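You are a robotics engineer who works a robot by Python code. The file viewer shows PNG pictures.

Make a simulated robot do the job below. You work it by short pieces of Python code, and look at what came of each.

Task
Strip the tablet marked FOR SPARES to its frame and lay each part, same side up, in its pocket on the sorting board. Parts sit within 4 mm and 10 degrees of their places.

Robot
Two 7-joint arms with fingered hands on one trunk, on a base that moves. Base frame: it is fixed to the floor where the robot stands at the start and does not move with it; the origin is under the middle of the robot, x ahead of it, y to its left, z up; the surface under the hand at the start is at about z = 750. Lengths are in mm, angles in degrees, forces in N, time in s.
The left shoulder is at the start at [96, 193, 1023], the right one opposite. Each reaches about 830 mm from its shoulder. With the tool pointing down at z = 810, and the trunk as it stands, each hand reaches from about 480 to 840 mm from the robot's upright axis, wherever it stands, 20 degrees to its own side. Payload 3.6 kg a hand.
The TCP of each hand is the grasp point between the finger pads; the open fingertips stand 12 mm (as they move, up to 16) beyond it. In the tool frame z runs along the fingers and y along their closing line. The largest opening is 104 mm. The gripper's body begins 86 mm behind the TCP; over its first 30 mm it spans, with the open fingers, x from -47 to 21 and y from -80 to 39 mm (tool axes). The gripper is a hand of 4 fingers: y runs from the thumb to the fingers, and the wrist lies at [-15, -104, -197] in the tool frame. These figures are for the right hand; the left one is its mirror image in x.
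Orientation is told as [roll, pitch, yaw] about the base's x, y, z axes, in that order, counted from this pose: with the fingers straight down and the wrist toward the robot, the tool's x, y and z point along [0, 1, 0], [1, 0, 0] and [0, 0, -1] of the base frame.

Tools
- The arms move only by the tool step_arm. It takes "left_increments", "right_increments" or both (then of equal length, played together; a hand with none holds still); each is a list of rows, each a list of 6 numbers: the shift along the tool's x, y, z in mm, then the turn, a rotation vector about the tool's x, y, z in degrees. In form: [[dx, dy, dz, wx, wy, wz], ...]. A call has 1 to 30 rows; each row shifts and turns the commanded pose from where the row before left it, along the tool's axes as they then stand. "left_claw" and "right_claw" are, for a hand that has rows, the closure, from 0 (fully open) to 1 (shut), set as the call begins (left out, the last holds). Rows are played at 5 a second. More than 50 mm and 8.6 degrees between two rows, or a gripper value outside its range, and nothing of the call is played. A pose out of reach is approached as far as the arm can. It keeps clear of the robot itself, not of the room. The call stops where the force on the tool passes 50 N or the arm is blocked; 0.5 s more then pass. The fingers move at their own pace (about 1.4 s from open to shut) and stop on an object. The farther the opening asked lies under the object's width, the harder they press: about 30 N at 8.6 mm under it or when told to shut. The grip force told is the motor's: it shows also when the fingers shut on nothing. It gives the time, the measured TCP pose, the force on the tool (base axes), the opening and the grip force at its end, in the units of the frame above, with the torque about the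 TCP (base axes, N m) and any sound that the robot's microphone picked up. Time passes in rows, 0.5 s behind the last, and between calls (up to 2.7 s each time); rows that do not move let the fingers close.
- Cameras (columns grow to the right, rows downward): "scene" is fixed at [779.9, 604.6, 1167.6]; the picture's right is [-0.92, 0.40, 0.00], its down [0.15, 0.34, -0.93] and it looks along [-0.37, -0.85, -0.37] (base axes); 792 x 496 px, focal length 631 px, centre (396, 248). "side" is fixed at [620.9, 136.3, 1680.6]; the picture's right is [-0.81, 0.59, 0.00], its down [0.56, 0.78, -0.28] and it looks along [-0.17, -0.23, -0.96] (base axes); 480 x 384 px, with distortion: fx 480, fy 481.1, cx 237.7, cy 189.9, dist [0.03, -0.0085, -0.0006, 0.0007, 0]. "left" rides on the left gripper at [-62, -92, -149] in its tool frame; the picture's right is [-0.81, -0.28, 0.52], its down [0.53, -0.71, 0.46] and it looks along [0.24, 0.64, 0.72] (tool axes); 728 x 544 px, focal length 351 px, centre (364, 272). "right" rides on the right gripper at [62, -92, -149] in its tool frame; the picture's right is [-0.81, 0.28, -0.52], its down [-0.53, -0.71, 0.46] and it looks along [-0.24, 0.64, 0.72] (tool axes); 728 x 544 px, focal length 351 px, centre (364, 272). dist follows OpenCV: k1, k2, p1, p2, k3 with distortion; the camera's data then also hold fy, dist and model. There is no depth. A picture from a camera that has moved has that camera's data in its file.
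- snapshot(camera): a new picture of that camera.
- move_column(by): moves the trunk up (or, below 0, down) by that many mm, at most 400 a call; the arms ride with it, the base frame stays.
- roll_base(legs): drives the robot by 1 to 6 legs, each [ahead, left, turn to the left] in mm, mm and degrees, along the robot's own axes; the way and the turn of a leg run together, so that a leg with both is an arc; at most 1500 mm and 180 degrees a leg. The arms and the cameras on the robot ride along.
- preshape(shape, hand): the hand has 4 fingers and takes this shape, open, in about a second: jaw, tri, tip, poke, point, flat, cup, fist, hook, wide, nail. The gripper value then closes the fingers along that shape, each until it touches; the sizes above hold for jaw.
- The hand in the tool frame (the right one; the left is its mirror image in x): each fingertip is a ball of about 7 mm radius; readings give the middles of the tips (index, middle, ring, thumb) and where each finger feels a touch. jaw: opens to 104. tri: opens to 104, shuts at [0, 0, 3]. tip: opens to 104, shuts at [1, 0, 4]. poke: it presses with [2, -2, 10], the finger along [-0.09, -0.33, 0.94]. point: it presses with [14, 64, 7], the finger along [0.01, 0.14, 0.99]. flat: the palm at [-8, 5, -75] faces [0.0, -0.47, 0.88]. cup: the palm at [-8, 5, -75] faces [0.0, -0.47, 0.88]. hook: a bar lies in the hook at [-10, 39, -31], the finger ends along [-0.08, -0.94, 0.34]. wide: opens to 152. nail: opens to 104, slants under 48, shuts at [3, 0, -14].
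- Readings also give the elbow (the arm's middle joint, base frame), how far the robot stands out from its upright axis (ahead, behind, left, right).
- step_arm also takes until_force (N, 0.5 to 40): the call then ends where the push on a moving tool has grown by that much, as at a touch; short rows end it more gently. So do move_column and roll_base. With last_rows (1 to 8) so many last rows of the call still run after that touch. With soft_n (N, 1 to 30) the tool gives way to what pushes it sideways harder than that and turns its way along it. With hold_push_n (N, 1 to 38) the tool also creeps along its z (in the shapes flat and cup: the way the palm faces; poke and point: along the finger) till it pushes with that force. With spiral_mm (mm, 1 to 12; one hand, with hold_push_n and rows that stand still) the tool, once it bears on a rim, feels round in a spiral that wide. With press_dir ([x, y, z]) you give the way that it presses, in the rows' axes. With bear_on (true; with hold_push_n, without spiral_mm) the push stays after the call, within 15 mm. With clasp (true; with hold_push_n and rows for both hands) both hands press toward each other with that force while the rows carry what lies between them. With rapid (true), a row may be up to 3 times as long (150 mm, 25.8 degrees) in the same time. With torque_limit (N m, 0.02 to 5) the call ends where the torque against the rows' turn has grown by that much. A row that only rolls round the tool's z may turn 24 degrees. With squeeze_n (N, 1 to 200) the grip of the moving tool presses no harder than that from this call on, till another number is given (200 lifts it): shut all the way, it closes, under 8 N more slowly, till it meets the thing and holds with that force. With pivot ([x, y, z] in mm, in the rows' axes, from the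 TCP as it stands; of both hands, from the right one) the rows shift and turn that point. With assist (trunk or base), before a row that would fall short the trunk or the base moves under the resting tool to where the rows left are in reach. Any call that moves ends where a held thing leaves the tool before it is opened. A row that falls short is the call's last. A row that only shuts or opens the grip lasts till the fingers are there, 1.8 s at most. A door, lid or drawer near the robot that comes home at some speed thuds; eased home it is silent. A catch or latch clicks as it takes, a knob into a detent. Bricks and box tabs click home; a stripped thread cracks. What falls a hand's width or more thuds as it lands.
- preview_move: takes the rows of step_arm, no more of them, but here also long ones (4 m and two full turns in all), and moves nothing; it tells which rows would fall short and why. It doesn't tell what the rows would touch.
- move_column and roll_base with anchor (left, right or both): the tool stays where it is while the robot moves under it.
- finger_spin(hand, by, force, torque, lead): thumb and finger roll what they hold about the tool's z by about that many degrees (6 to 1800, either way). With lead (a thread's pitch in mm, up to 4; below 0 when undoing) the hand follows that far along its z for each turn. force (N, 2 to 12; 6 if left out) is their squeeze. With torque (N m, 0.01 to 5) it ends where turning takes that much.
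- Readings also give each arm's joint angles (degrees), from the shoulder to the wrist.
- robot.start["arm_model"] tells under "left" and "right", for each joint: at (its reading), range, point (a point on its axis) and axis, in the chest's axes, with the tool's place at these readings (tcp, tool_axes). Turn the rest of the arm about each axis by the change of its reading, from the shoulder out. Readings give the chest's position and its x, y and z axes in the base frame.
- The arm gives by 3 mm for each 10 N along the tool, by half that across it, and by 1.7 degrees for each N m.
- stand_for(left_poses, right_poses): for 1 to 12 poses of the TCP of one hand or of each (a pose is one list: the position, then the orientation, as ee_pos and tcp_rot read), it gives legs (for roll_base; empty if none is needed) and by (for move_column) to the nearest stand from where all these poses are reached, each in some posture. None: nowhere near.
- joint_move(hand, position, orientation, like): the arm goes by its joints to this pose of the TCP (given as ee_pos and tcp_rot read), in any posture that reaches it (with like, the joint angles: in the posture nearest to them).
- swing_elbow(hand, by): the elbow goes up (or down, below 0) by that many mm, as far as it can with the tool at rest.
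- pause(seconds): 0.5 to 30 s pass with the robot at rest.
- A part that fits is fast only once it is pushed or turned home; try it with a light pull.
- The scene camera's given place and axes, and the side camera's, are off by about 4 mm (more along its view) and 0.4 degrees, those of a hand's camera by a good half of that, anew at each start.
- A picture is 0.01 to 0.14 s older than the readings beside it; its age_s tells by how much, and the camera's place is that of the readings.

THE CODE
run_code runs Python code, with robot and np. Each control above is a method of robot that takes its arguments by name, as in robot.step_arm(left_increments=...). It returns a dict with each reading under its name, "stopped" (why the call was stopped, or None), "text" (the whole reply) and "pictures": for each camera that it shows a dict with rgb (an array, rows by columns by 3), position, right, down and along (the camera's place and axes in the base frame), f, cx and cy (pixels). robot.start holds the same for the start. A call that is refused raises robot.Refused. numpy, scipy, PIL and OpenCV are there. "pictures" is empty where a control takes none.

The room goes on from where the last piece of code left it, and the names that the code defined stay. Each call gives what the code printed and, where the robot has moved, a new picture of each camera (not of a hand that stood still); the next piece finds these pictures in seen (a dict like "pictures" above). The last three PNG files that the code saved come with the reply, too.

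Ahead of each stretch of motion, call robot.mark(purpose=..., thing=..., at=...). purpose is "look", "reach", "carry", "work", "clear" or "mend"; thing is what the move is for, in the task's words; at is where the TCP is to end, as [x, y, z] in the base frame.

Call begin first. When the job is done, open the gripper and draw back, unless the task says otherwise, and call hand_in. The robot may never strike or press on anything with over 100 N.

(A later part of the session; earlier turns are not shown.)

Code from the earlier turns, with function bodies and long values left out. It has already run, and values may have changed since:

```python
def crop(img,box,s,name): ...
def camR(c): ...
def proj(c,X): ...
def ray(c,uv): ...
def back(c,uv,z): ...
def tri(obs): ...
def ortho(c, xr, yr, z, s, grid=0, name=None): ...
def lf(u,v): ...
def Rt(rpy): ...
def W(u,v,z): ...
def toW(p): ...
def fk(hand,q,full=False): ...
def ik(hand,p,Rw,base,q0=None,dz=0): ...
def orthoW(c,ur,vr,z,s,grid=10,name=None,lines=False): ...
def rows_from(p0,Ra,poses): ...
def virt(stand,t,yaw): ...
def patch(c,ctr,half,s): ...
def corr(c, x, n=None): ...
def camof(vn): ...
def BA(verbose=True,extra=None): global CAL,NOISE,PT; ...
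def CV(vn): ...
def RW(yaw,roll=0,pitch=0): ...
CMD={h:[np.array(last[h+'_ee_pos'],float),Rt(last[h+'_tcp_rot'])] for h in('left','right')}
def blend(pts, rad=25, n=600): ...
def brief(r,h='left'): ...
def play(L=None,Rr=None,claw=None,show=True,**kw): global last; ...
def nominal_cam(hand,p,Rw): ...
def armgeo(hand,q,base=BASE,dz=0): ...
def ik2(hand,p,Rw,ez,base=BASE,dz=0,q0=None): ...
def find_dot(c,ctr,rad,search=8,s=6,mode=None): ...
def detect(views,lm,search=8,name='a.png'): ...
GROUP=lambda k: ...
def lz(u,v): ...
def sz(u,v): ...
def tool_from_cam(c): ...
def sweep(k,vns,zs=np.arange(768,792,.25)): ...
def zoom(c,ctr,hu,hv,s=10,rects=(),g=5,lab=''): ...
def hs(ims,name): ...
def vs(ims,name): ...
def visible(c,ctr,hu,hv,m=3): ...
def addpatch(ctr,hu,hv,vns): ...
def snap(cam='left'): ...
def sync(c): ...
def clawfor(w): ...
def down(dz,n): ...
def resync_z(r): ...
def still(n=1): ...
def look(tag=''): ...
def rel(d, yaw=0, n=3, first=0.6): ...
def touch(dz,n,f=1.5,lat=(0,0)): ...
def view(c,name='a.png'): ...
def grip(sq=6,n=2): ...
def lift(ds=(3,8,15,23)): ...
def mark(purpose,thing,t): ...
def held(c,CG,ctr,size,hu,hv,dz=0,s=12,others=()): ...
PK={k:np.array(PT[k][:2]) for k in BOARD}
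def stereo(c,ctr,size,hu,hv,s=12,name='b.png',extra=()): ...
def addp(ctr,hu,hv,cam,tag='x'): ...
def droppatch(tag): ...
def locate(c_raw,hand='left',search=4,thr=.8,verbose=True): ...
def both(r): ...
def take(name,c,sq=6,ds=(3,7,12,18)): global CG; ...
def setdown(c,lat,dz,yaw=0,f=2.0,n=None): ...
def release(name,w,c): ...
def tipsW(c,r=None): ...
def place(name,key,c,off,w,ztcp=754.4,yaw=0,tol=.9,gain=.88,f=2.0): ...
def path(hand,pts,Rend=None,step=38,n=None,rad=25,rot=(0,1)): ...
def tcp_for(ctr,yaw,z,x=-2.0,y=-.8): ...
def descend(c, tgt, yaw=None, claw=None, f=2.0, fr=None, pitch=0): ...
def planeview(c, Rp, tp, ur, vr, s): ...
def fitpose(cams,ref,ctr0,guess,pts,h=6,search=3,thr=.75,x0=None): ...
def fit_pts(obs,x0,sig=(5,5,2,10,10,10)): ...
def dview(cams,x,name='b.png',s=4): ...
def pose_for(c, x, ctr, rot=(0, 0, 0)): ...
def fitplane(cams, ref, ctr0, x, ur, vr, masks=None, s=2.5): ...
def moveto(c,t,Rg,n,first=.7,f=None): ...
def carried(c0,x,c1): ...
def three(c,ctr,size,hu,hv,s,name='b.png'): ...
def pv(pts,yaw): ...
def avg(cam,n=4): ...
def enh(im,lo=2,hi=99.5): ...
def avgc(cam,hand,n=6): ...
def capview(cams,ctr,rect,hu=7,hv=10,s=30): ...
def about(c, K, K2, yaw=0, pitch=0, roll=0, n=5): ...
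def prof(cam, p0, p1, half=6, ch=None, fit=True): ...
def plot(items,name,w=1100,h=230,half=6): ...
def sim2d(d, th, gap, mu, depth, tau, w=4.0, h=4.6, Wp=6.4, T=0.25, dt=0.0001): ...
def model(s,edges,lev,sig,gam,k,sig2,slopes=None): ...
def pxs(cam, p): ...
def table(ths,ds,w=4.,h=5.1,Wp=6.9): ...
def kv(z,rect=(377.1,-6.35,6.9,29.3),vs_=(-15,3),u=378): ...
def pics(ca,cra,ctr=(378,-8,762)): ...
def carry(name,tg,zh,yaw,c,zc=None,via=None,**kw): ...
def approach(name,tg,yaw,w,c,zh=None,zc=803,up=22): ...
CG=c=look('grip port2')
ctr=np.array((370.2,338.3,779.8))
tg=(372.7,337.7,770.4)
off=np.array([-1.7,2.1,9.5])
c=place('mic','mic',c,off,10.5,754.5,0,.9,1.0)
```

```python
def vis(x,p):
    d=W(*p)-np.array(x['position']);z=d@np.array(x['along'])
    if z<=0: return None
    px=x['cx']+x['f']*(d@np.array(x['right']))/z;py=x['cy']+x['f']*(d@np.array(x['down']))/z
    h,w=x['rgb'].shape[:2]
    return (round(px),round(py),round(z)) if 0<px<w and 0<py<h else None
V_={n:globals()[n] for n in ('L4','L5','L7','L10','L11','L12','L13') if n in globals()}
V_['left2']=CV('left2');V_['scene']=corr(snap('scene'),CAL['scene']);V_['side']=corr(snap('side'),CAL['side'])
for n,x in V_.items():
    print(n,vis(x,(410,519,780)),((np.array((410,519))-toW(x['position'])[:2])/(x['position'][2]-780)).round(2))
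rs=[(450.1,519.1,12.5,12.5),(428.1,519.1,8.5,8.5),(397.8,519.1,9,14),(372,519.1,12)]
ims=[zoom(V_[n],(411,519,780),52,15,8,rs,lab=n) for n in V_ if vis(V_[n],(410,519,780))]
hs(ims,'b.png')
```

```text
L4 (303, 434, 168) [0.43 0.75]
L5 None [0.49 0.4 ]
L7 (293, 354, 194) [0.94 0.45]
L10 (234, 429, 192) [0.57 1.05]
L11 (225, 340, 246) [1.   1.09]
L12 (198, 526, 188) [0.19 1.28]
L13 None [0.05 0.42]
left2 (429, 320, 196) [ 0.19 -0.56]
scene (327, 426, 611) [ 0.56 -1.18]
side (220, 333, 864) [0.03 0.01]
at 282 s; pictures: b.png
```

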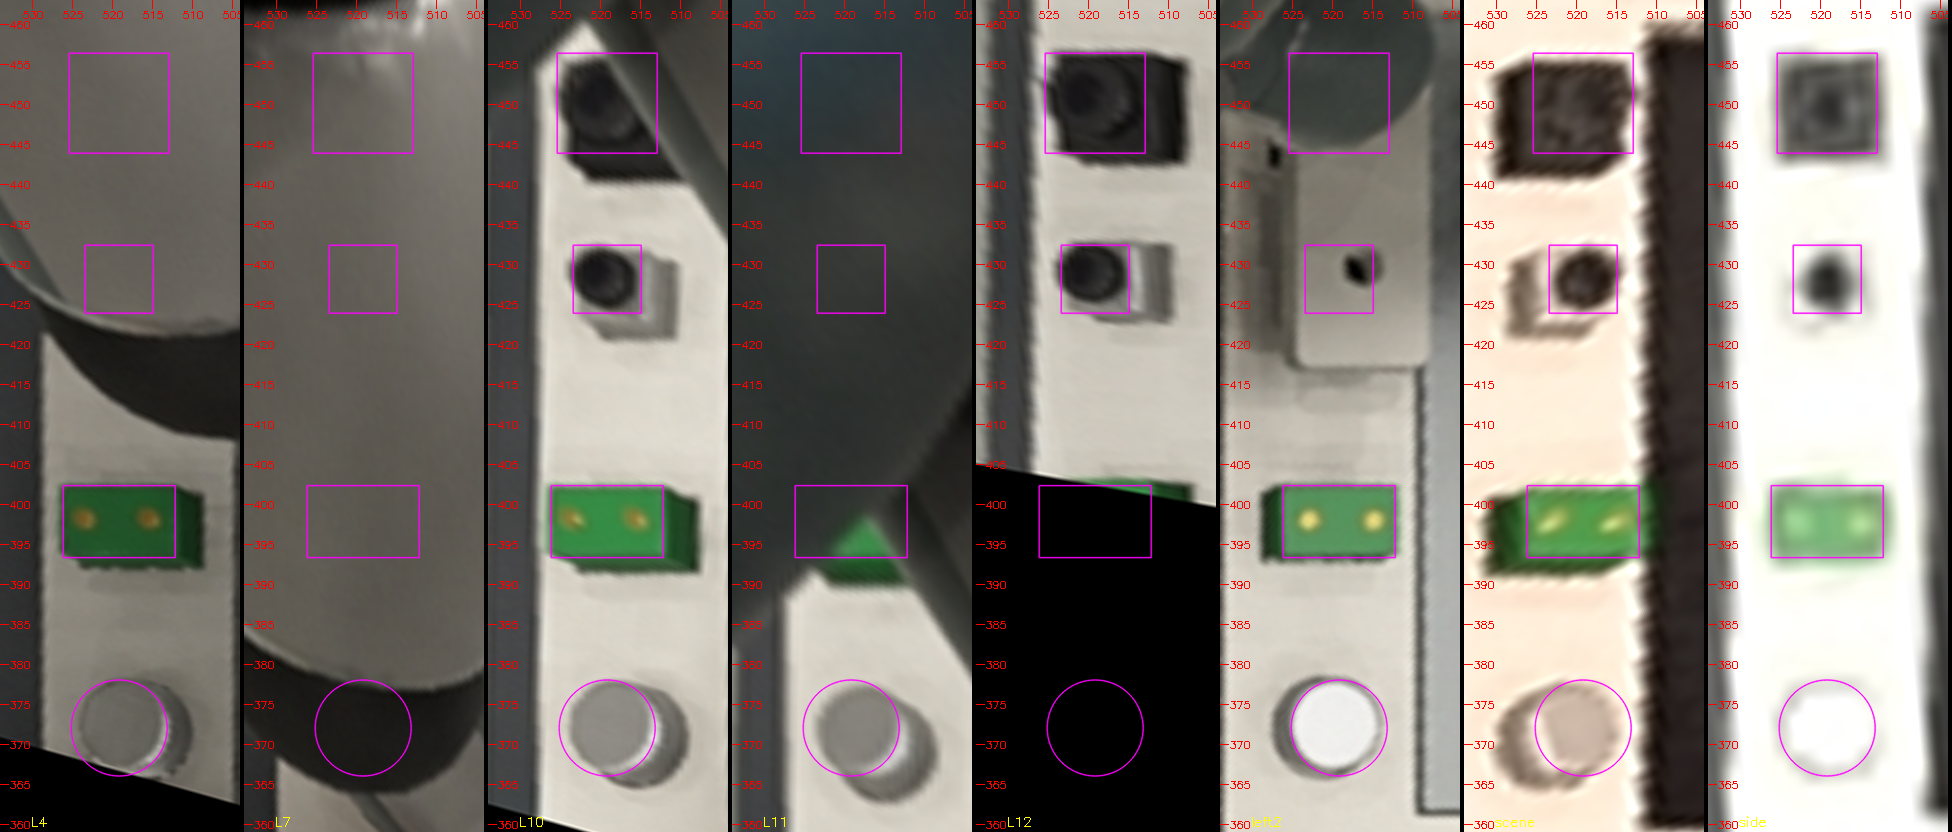

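```python
ctr=np.array((372.1,519.2,780.0));tg=tcp_for(ctr,-87,770.2,-2.3,-.8);print(tg)
c=approach('motor',tg,-87,15.0,c,zh=778,zc=795,up=16)
cr=three(c,ctr,(10.5,),14,14,12);print(tipsW(c))
hs([zoom(x,(*PK['mic'],z),12,12,12,[(*PK['mic'],8.8)],lab=n) for x,n,z in ((cr,'right',763.5),(c,'left',763.5),(corr(snap('scene'),CAL['scene']),'scene',763.5),(corr(snap('side'),CAL['side']),'side',763.5))],'c.png')
```

```text
(np.float64(374.4387166949299), np.float64(518.5214690715552), 770.2)
t 285.2 tcpW [372.8 518.  778.6] cmdW [374.4 518.5 778. ] rot [0.1, 0.0, -128.0] F [-0.3  0.2  0. ] w 14.5 grip 0.1 tips [-3.5, 15.2, -12.7] [-2.3, -14.7, -14.6] stop None
   > left joints allow a turn about the tool's z of: [90.0, -240.0]
[117.9, 73.5, -86.6, 71.0, 126.5, -84.8, -92.8] [  99.  586. 1006.]
locate: 19 patches rms 0.15 shift [0.85 1.47 0.87] TCP [372.5  519.64 779.05] rpy [-0.02, 0.0, -87.08] cmd [374.44 518.52 778.  ]
slopes [[0.45, -0.63], [0.21, 1.77], [0.46, -1.17], [-0.01, 0.01]] [372.1 519.2 780. ]
[array([369.8, 504.3, 791.8]), array([369.5, 534.2, 793.7])]
at 285 s; pictures: scene, left, side, b.png, c.png
```

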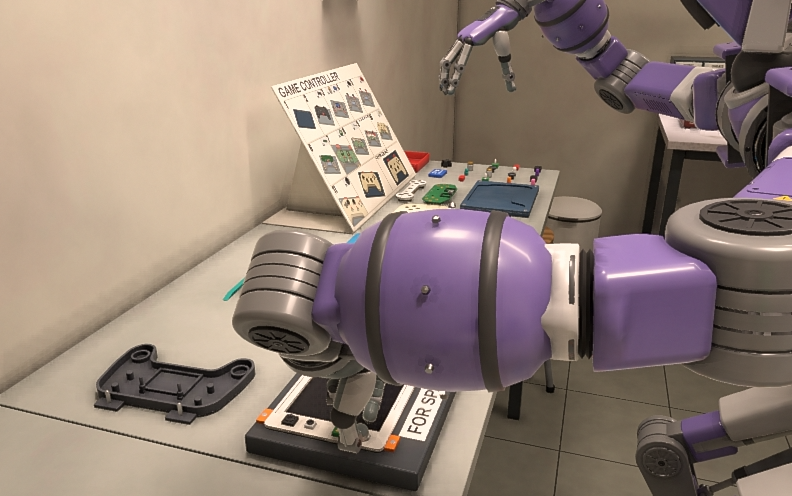

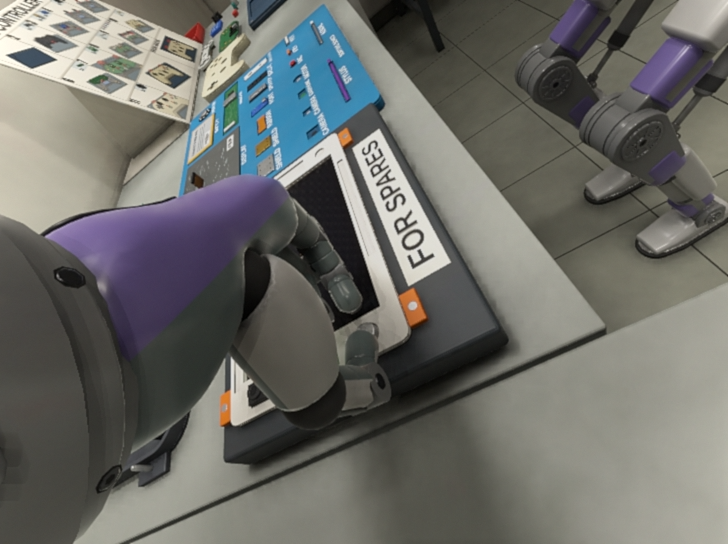

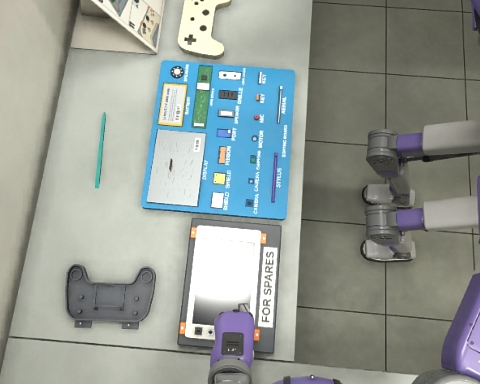

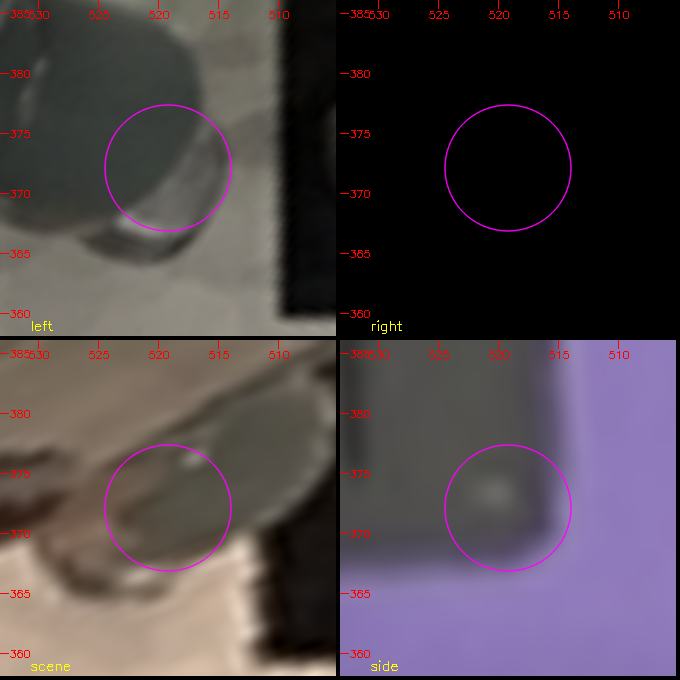

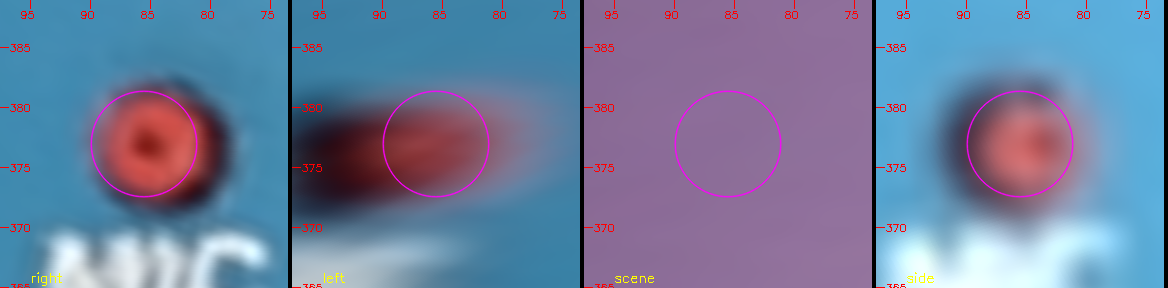

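```python
ctr=np.array((371.9,519.3,780.0));tg=(374.2,518.6,770.3)
r=descend(c,tg,-87,f=2.0,fr=[.25,.55,.8,.93,1]);c=look('down motor')
print(c['tcp']-np.array(tg))
if np.abs(c['tcp']-np.array(tg)).max()<1.0:
    c=take('motor',c,6,(3,7,12,18))
    d=c['tcp']-CG['tcp'];view(c)
    cr=three(c,ctr+d,(10.5,),14,14,12)
```

```text
t 286.4 tcpW [373.  516.8 770.4] cmdW [375.6 517.8 769.9] rot [0.2, 0.0, -127.5] F [-0.1 -0.5 -0.2] w 14.5 grip 0.1 tips [-3.5, 15.2, -12.7] [-2.3, -14.7, -14.6] stop None
   > left joints allow a turn about the tool's z of: [90.0, -230.0]
locate: 17 patches rms 0.09 shift [1.18 0.55 1.26] TCP [373.85 518.2  770.57] rpy [-0.1, 0.05, -86.49] cmd [375.56 517.82 769.88]
[-0.3527256  -0.40389886  0.27314712]
t 287.9 tcpW [373.  516.8 770.9] cmdW [375.6 517.8 769.9] rot [0.2, 0.0, -127.5] F [0.3 0.3 0.4] w 7.0 grip 6.4 tips [-3.7, 9.7, -13.8] [-2.8, -12.1, -15.4] stop None
   > left_mean force: [0.16, -0.12, 0.6]
   > left_touch: [[-1.7, 4.8, -8.2], -, -, [-1.3, -7.0, -8.8]]
   > left joints allow a turn about the tool's z of: [90.0, -230.0]
locate: 17 patches rms 0.1 shift [1.3  0.57 1.19] TCP [373.96 518.15 770.93] rpy [-0.06, 0.06, -86.51] cmd [375.56 517.82 769.88]
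t 289.1 tcpW [373.2 516.9 788.3] cmdW [375.6 517.8 787.9] rot [0.2, 0.0, -127.5] F [-0.2  0.5 -0.1] w 7.0 grip 6.5 tips [-3.7, 9.7, -13.8] [-1.7, -11.9, -15.1] stop None
   > left_touch: [[-1.7, 5.1, -8.1], -, -, [-2.2, -6.7, -8.3]]
   > left joints allow a turn about the tool's z of: [90.0, -240.0]
locate: 21 patches rms 0.11 shift [0.68 0.33 0.7 ] TCP [374.02 517.94 789.1 ] rpy [0.02, 0.01, -86.54] cmd [375.56 517.82 787.88]
slopes [[0.47, -0.65], [0.22, 1.86], [0.48, -1.23], [-0.01, 0.01]] [371.96 519.09 798.17]
at 289 s; pictures: scene, left, side, a.png, b.png
```

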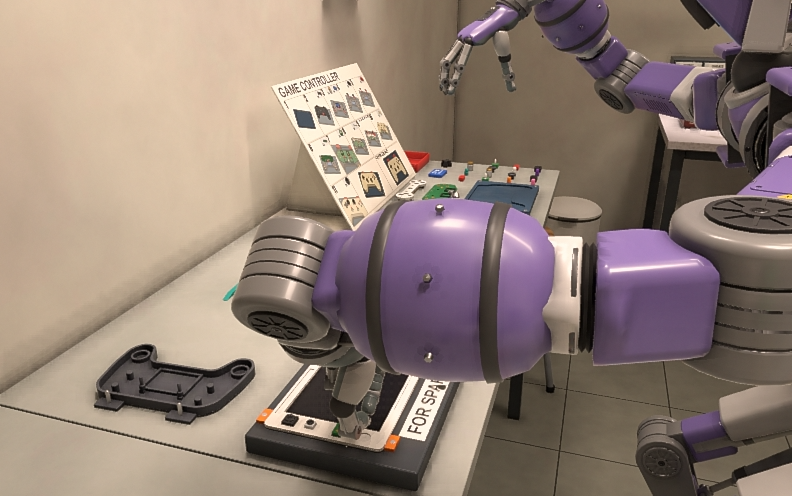

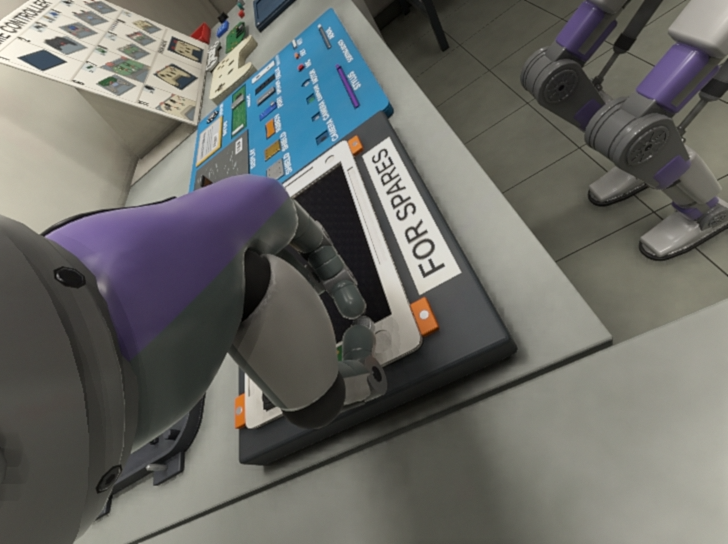

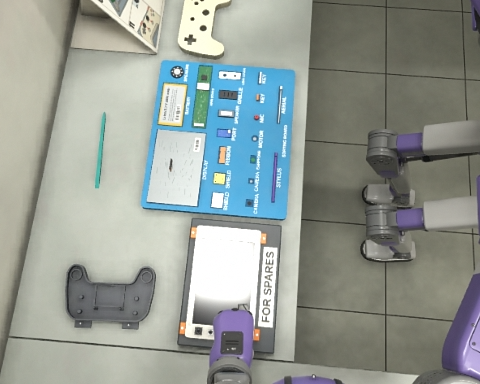

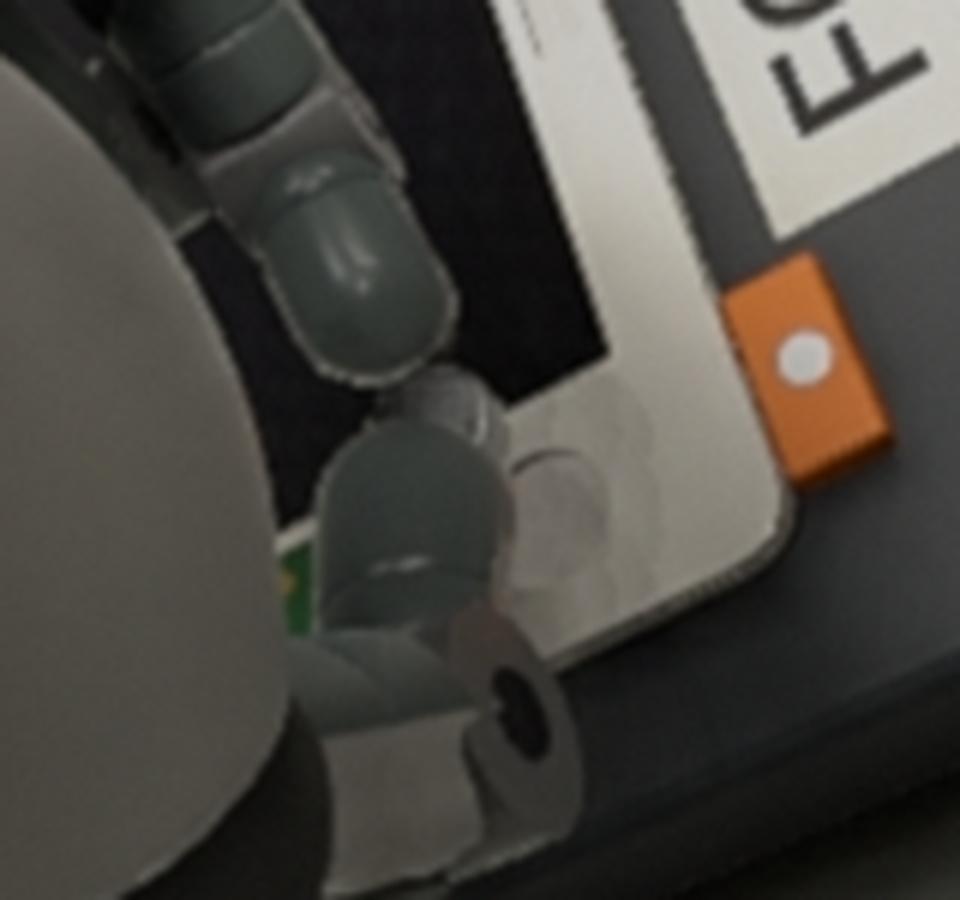

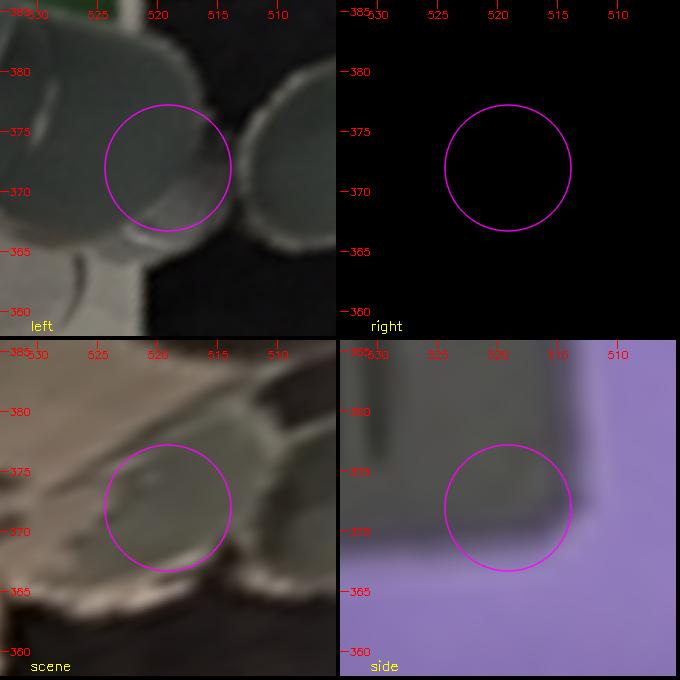

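```python
off=np.array([-2.3,.9,9.1])
c=carry('motor',PK['motor']-off[:2],761,-87,c)
cr=three(c,c['tcp']+off,(10.5,),14,14,12);view(c)
```

```text
t 292.5 tcpW [377.2 129.8 760.1] cmdW [379.3 130.6 761. ] rot [-0.1, 0.0, -128.0] F [-0.  -0.3 -0.4] w 7.0 grip 5.7 tips [-3.7, 9.7, -13.8] [-1.7, -11.9, -15.1] stop None
   > left_touch: [[-1.7, 4.9, -8.1], -, -, [-1.6, -6.3, -8.0]]
   > left joints allow a turn about the tool's z of: [150.0, -180.0]
locate: 13 patches rms 0.19 shift [ 0.87  0.84 -0.89] TCP [378.34 129.37 759.61] rpy [-0.09, 0.01, -87.02] cmd [379.26 130.62 761.  ]
slopes [[0.46, -0.65], [0.22, 0.73], [0.46, -2.11], [-0.0, -0.42]] [376.04 130.27 768.71]
at 293 s; pictures: scene, left, side, b.png, a.png
```

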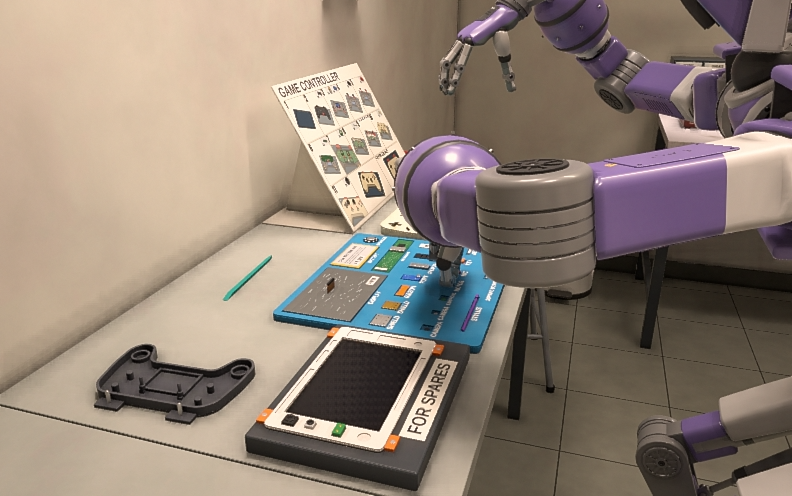

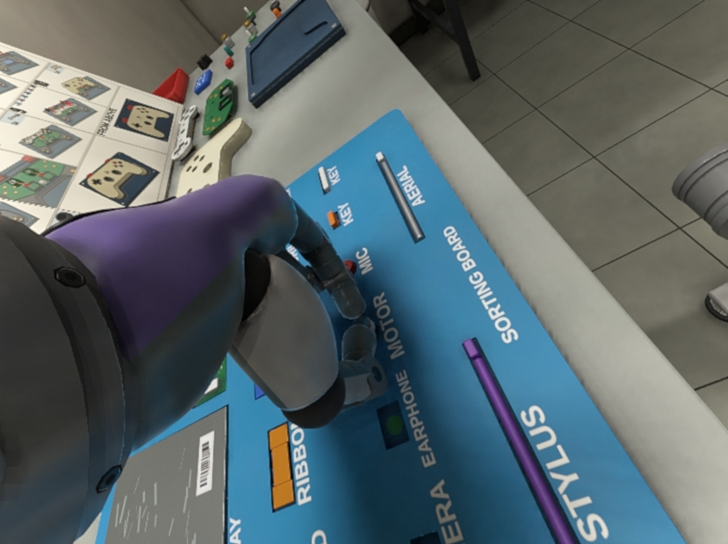

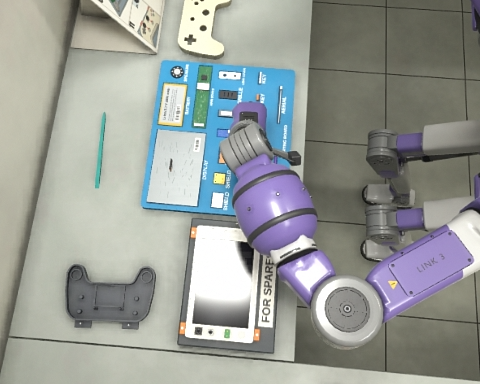

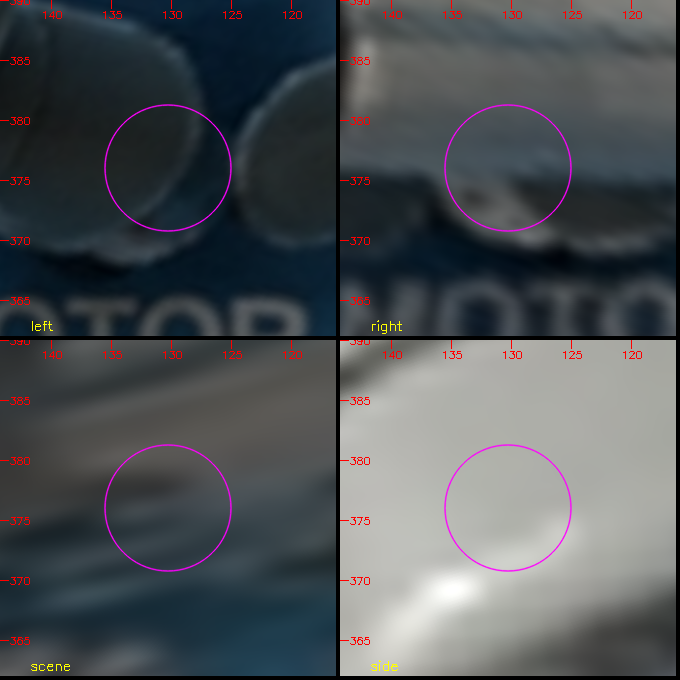

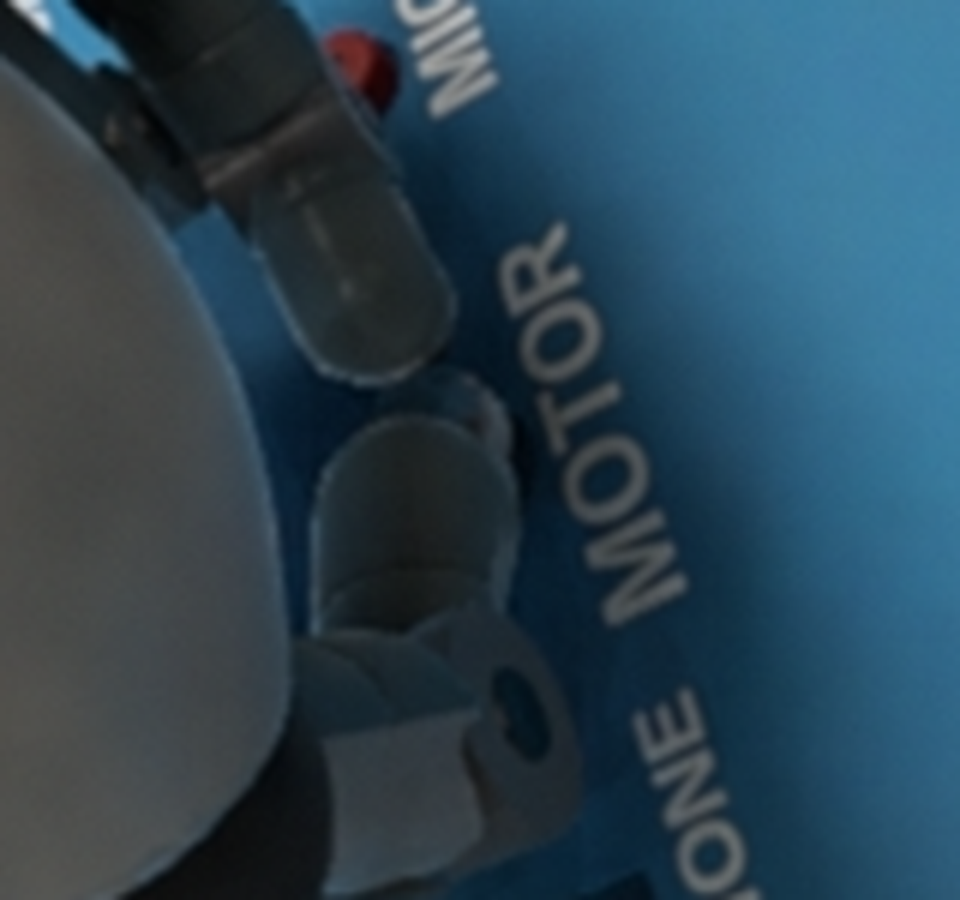

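```python
c=place('motor','motor',c,off,13.5,754.5,0,.8,1.15)
cr=three(c,(*PK['motor'],763.8),(10.5,),14,14,12);view(c)
```

```text
t 294.9 tcpW [379.6 131.5 756.6] cmdW [380.3 132.1 755.5] rot [-0.1, 0.0, -128.1] F [0.2 0.1 1.4] w 7.0 grip 6.1 tips [-3.7, 9.7, -13.8] [-4.0, -11.7, -15.3] stop stopped in row 8 (left hand): the force on the tool changed by as much as was asked; the commanded pose now lies on the row's line, as far along as the tool got
   > left_touch: [[-2.6, 5.7, -7.5], -, -, [-1.5, -7.0, -7.7]]
   > left joints allow a turn about the tool's z of: [150.0, -180.0]
   > stopped in row 8 (left hand): the force on the tool changed by as much as was asked; the commanded pose now lies on the row's line, as far along as the tool got
locate: 13 patches rms 0.19 shift [ 1.46 -0.01 -0.62] TCP [379.81 131.33 753.94] rpy [-0.15, -0.07, -87.09] cmd [380.32 132.06 755.49]
err [0.55 0.71]
t 296.0 tcpW [379.6 131.7 756.3] cmdW [380.3 132.1 755.5] rot [-0.1, 0.0, -128.1] F [-0.2 -0.3  0.7] w 13.3 grip 0.0 tips [-3.7, 12.9, -13.1] [-4.6, -14.8, -14.2] stop None
   > left_mean force: [0.13, -0.28, 0.88]
   > left_touch: [-, -, -, [-1.2, -10.7, -7.2]]
   > left joints allow a turn about the tool's z of: [150.0, -180.0]
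locate: 13 patches rms 0.19 shift [ 1.48  0.04 -0.58] TCP [379.78 131.53 753.65] rpy [-0.15, -0.05, -87.09] cmd [380.32 132.06 755.49]
slopes [[0.46, -0.67], [0.22, 0.73], [0.45, -2.08], [-0.0, -0.42]] [376.96 131.52 763.8 ]
at 296 s; pictures: scene, left, side, b.png, a.png
```

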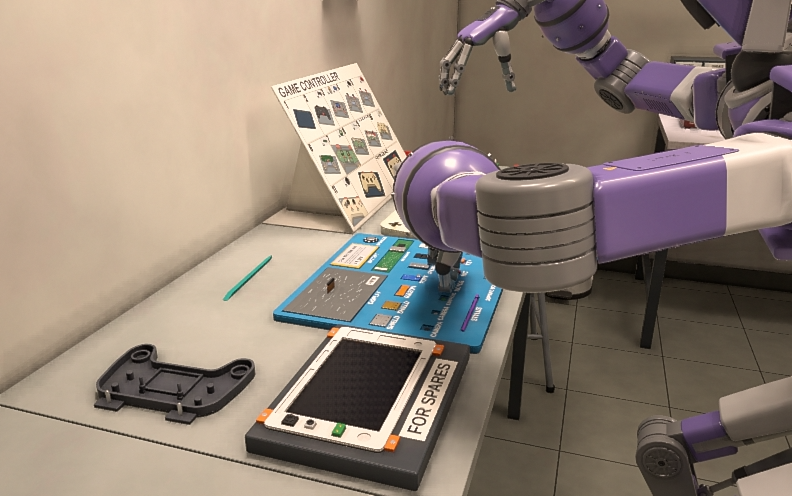

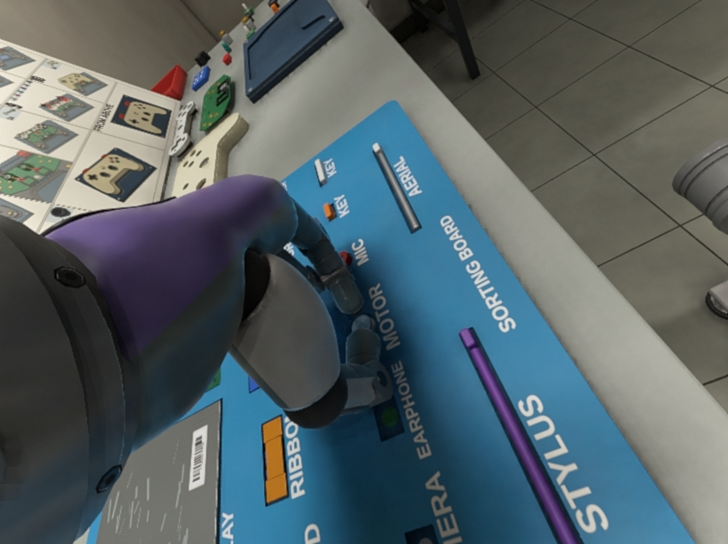

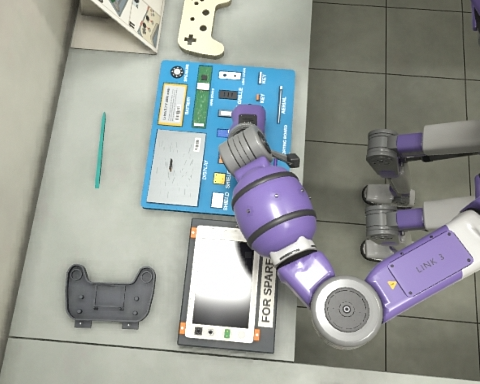

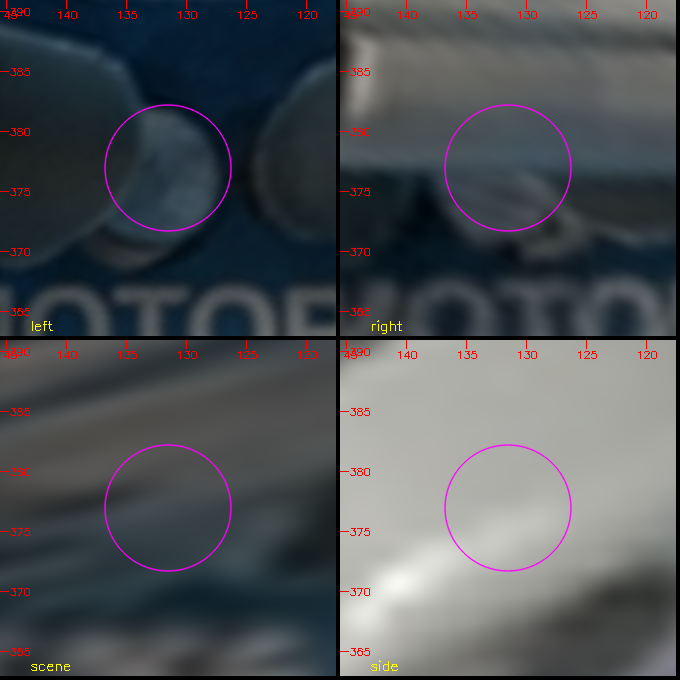

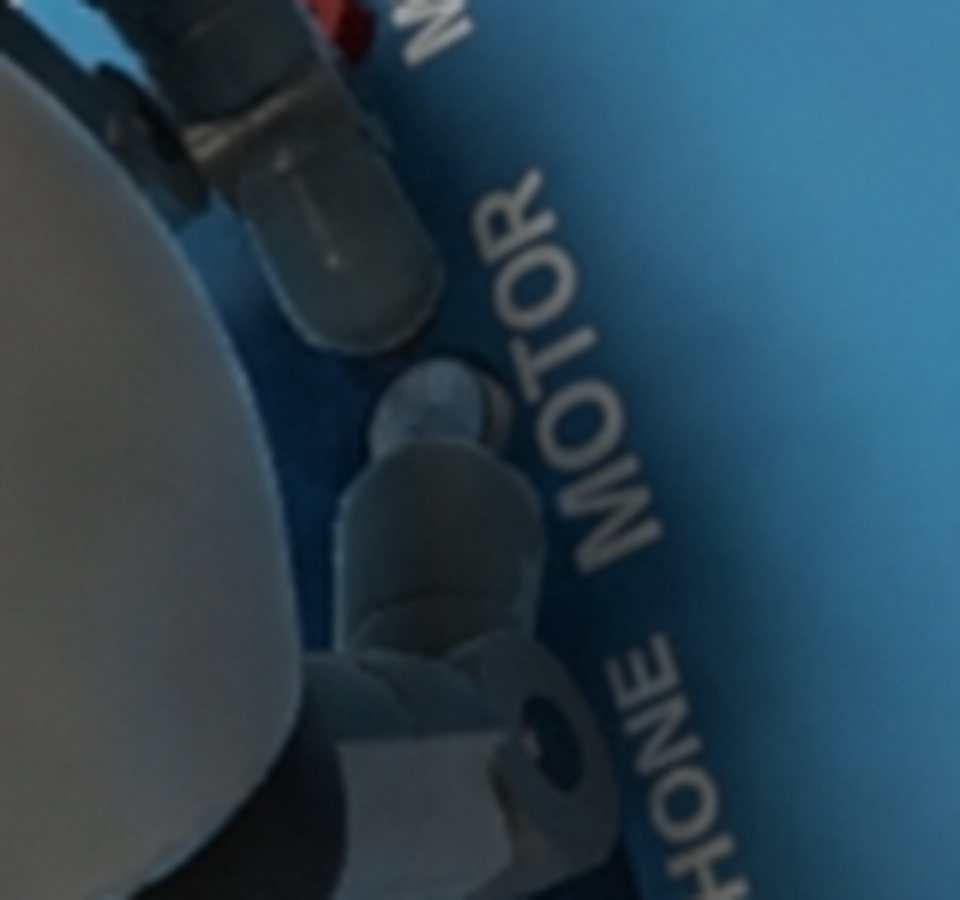

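```python
droppatch('ear')
ctr=np.array((397.8,519.2,780.3));tg=tcp_for(ctr,-87,770.9,-1.2,-.8);print(tg)
c=approach('earphone',(tg[0]+.8,tg[1]-.5,tg[2]),-87,17.0,c,zh=777.5,zc=795,up=16)
cr=three(c,ctr,(9,14),14,14,12);print(tipsW(c))
cs=corr(snap('side'),CAL['side'])
vs([hs([zoom(x,(*PK[k],z),12,12,12,[(*PK[k],d)],lab=n) for x,n in ((cr,'right'),(cs,'side'))],None) for k,z,d in (('mic',763.6,8.8),('motor',763.5,10.5))],'c.png')
```

```text
(np.float64(399.04022420669986), np.float64(518.463899519688), 770.9)
t 299.3 tcpW [399.6 517.4 781.5] cmdW [399.8 518.  777.5] rot [0.0, -0.1, -128.1] F [ 0.6  0.5 -0.2] w 15.9 grip 0.0 tips [-2.6, 15.4, -12.4] [-3.0, -15.6, -15.4] stop None
   > left joints allow a turn about the tool's z of: [80.0, -240.0]
[117.9, 67.4, -85.0, 62.3, 125.6, -87.6, -94.1] [ 126.  572. 1002.]
locate: 20 patches rms 0.13 shift [ 0.59  0.42 -0.35] TCP [399.81 518.63 781.09] rpy [-0.07, -0.07, -87.15] cmd [399.84 517.96 777.5 ]
slopes [[0.43, -0.61], [0.28, 1.77], [0.53, -1.18], [0.02, 0.01]] [397.8 519.2 780.3]
[array([398. , 503.1, 793.5]), array([396.1, 534.1, 796.5])]
at 299 s; pictures: scene, left, side, b.png, c.png
```

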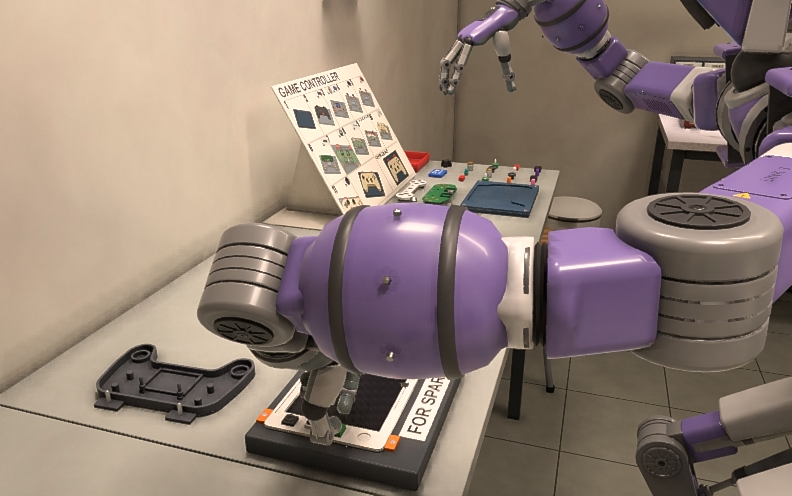

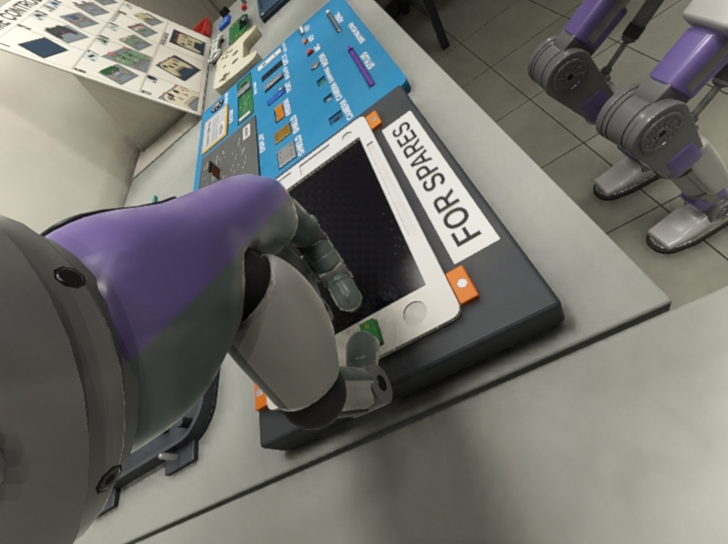

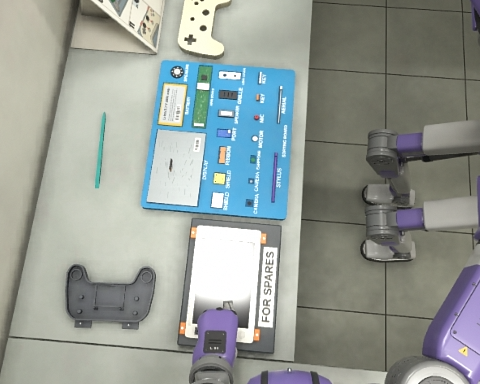

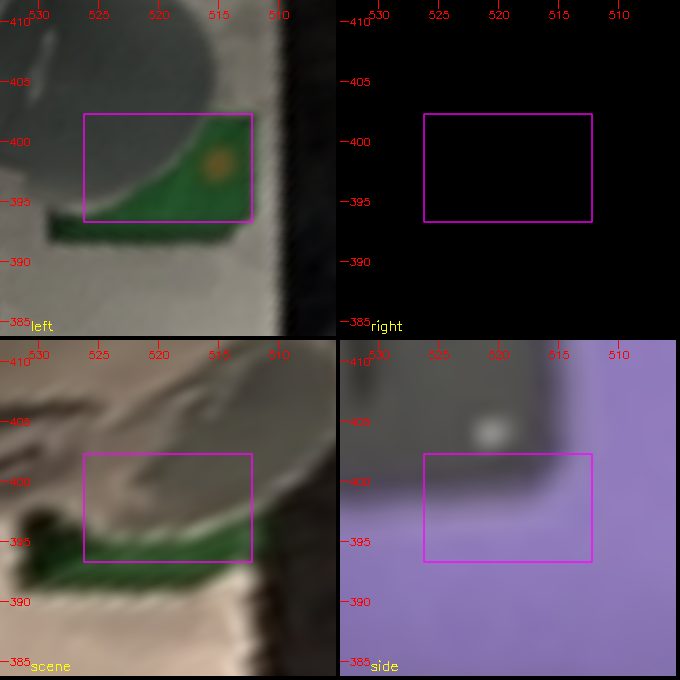

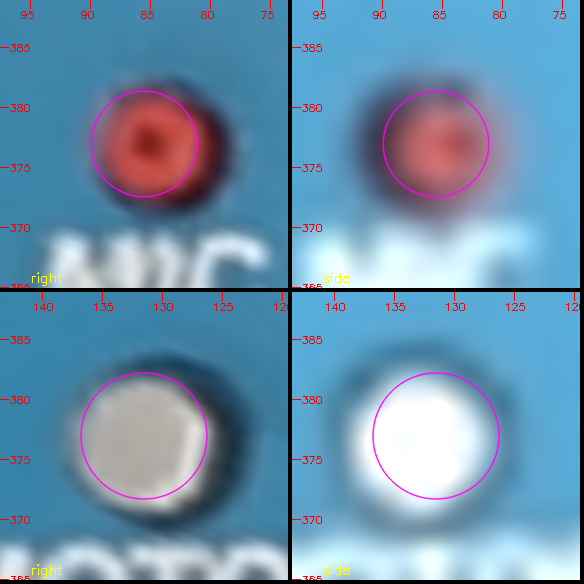

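```python
ctr=np.array((397.9,519.2,780.3));tg=(399.1,518.5,770.8)
r=descend(c,tg,-87,f=2.0,fr=[.25,.55,.8,.93,1]);c=look('down ear')
e=c['tcp']-np.array(tg);print(e)
if np.abs(e).max()<.9:
    c=take('earphone',c,6,(3,7,12,18))
    d=c['tcp']-CG['tcp'];view(c)
    cr=three(c,ctr+d,(9,14),14,14,12)
```

```text
t 300.5 tcpW [398.2 519.6 771.5] cmdW [399.1 518.  769.4] rot [-0.1, 0.0, -128.1] F [ 0.   1.3 -0.8] w 15.9 grip 0.0 tips [-2.6, 15.4, -12.4] [-3.0, -15.6, -15.4] stop None
   > left joints allow a turn about the tool's z of: [90.0, -240.0]
locate: 18 patches rms 0.14 shift [1.01 1.   0.24] TCP [398.22 518.8  771.77] rpy [-0.22, -0.04, -87.11] cmd [399.12 518.04 769.36]
[-0.87641449  0.29897581  0.97209779]
at 301 s; pictures: scene, left, side
```

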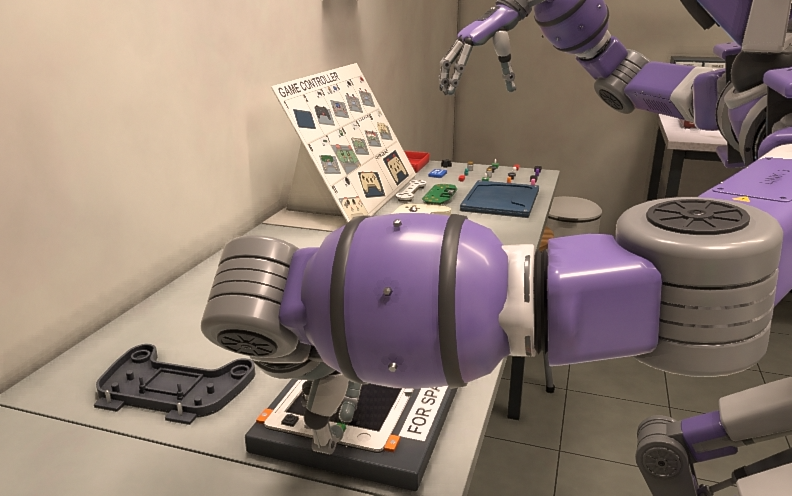

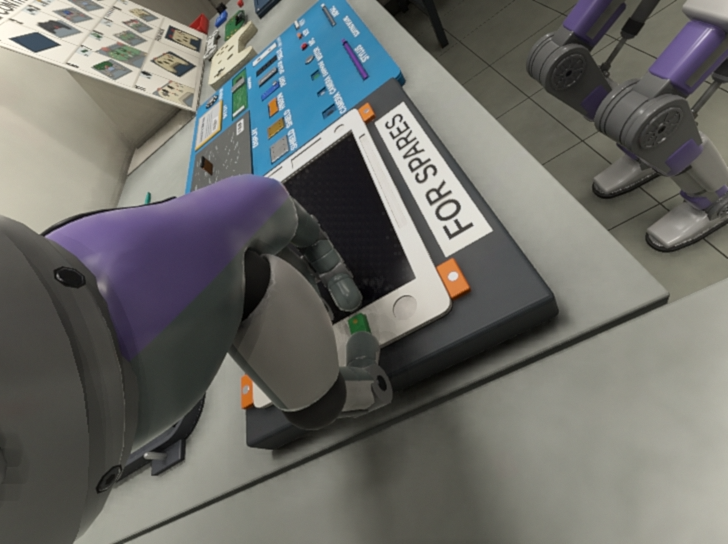

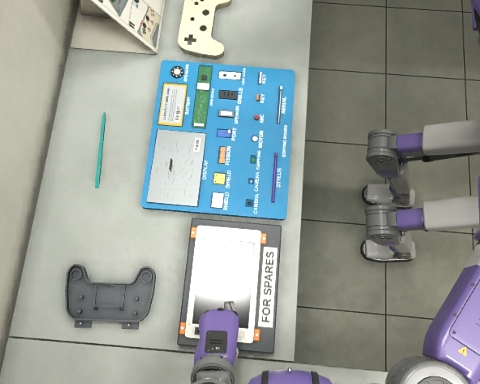

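```python
p,Rw=CMD['left']
r=play([(p+W(.7,-.2,-.7),Rw),(p+W(.9,-.3,-1.1),Rw)]);c=look('down ear2')
e=c['tcp']-np.array(tg);print(e)
if np.abs(e).max()<.9:
    c=take('earphone',c,6,(3,7,12,18))
    d=c['tcp']-CG['tcp'];view(c)
    cr=three(c,ctr+d,(9,14),14,14,12)
```

```text
t 301.2 tcpW [400.  517.5 770.6] cmdW [400.  517.7 768.3] rot [-0.1, 0.0, -128.0] F [ 0.7 -0.3 -0.5] w 15.9 grip 0.0 tips [-2.6, 15.4, -12.4] [-3.0, -15.6, -15.4] stop None
   > left joints allow a turn about the tool's z of: [90.0, -240.0]
locate: 17 patches rms 0.15 shift [0.67 0.28 1.26] TCP [399.98 518.68 770.59] rpy [-0.14, 0.01, -87.04] cmd [400.02 517.74 768.26]
[ 0.88306631  0.17905476 -0.2104567 ]
t 302.5 tcpW [400.  517.3 770.9] cmdW [400.  517.7 768.3] rot [-0.1, 0.0, -128.1] F [-0.2 -0.3  0.9] w 10.8 grip 5.7 tips [-4.2, 12.4, -14.1] [-3.7, -14.4, -15.0] stop None
   > left_mean force: [0.22, -0.02, 0.98]
   > left_touch: [[-0.4, 7.2, -9.2], -, -, [-0.9, -8.7, -8.6]]
   > left joints allow a turn about the tool's z of: [90.0, -240.0]
locate: 17 patches rms 0.14 shift [0.59 0.27 1.24] TCP [400.01 518.52 770.95] rpy [-0.15, 0.02, -87.05] cmd [400.02 517.74 768.26]
t 303.7 tcpW [399.5 517.8 789.1] cmdW [400.  517.7 786.3] rot [-0.1, 0.0, -128.1] F [0.  1.1 0.6] w 10.0 grip 5.8 tips [-4.4, 11.8, -13.1] [-2.5, -14.9, -15.1] stop None
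   > left_touch: [[0.1, 6.8, -8.2], -, -, [1.3, -7.8, -7.8]]
   > left joints allow a turn about the tool's z of: [90.0, -240.0]
locate: 21 patches rms 0.1 shift [ 0.37  0.07 -0.81] TCP [398.94 518.63 788.69] rpy [-0.11, -0.01, -87.09] cmd [400.02 517.74 786.26]
slopes [[0.46, -0.66], [0.29, 1.86], [0.55, -1.23], [0.02, 0.01]] [396.83 519.31 798.04]
at 304 s; pictures: scene, left, side, a.png, b.png
```

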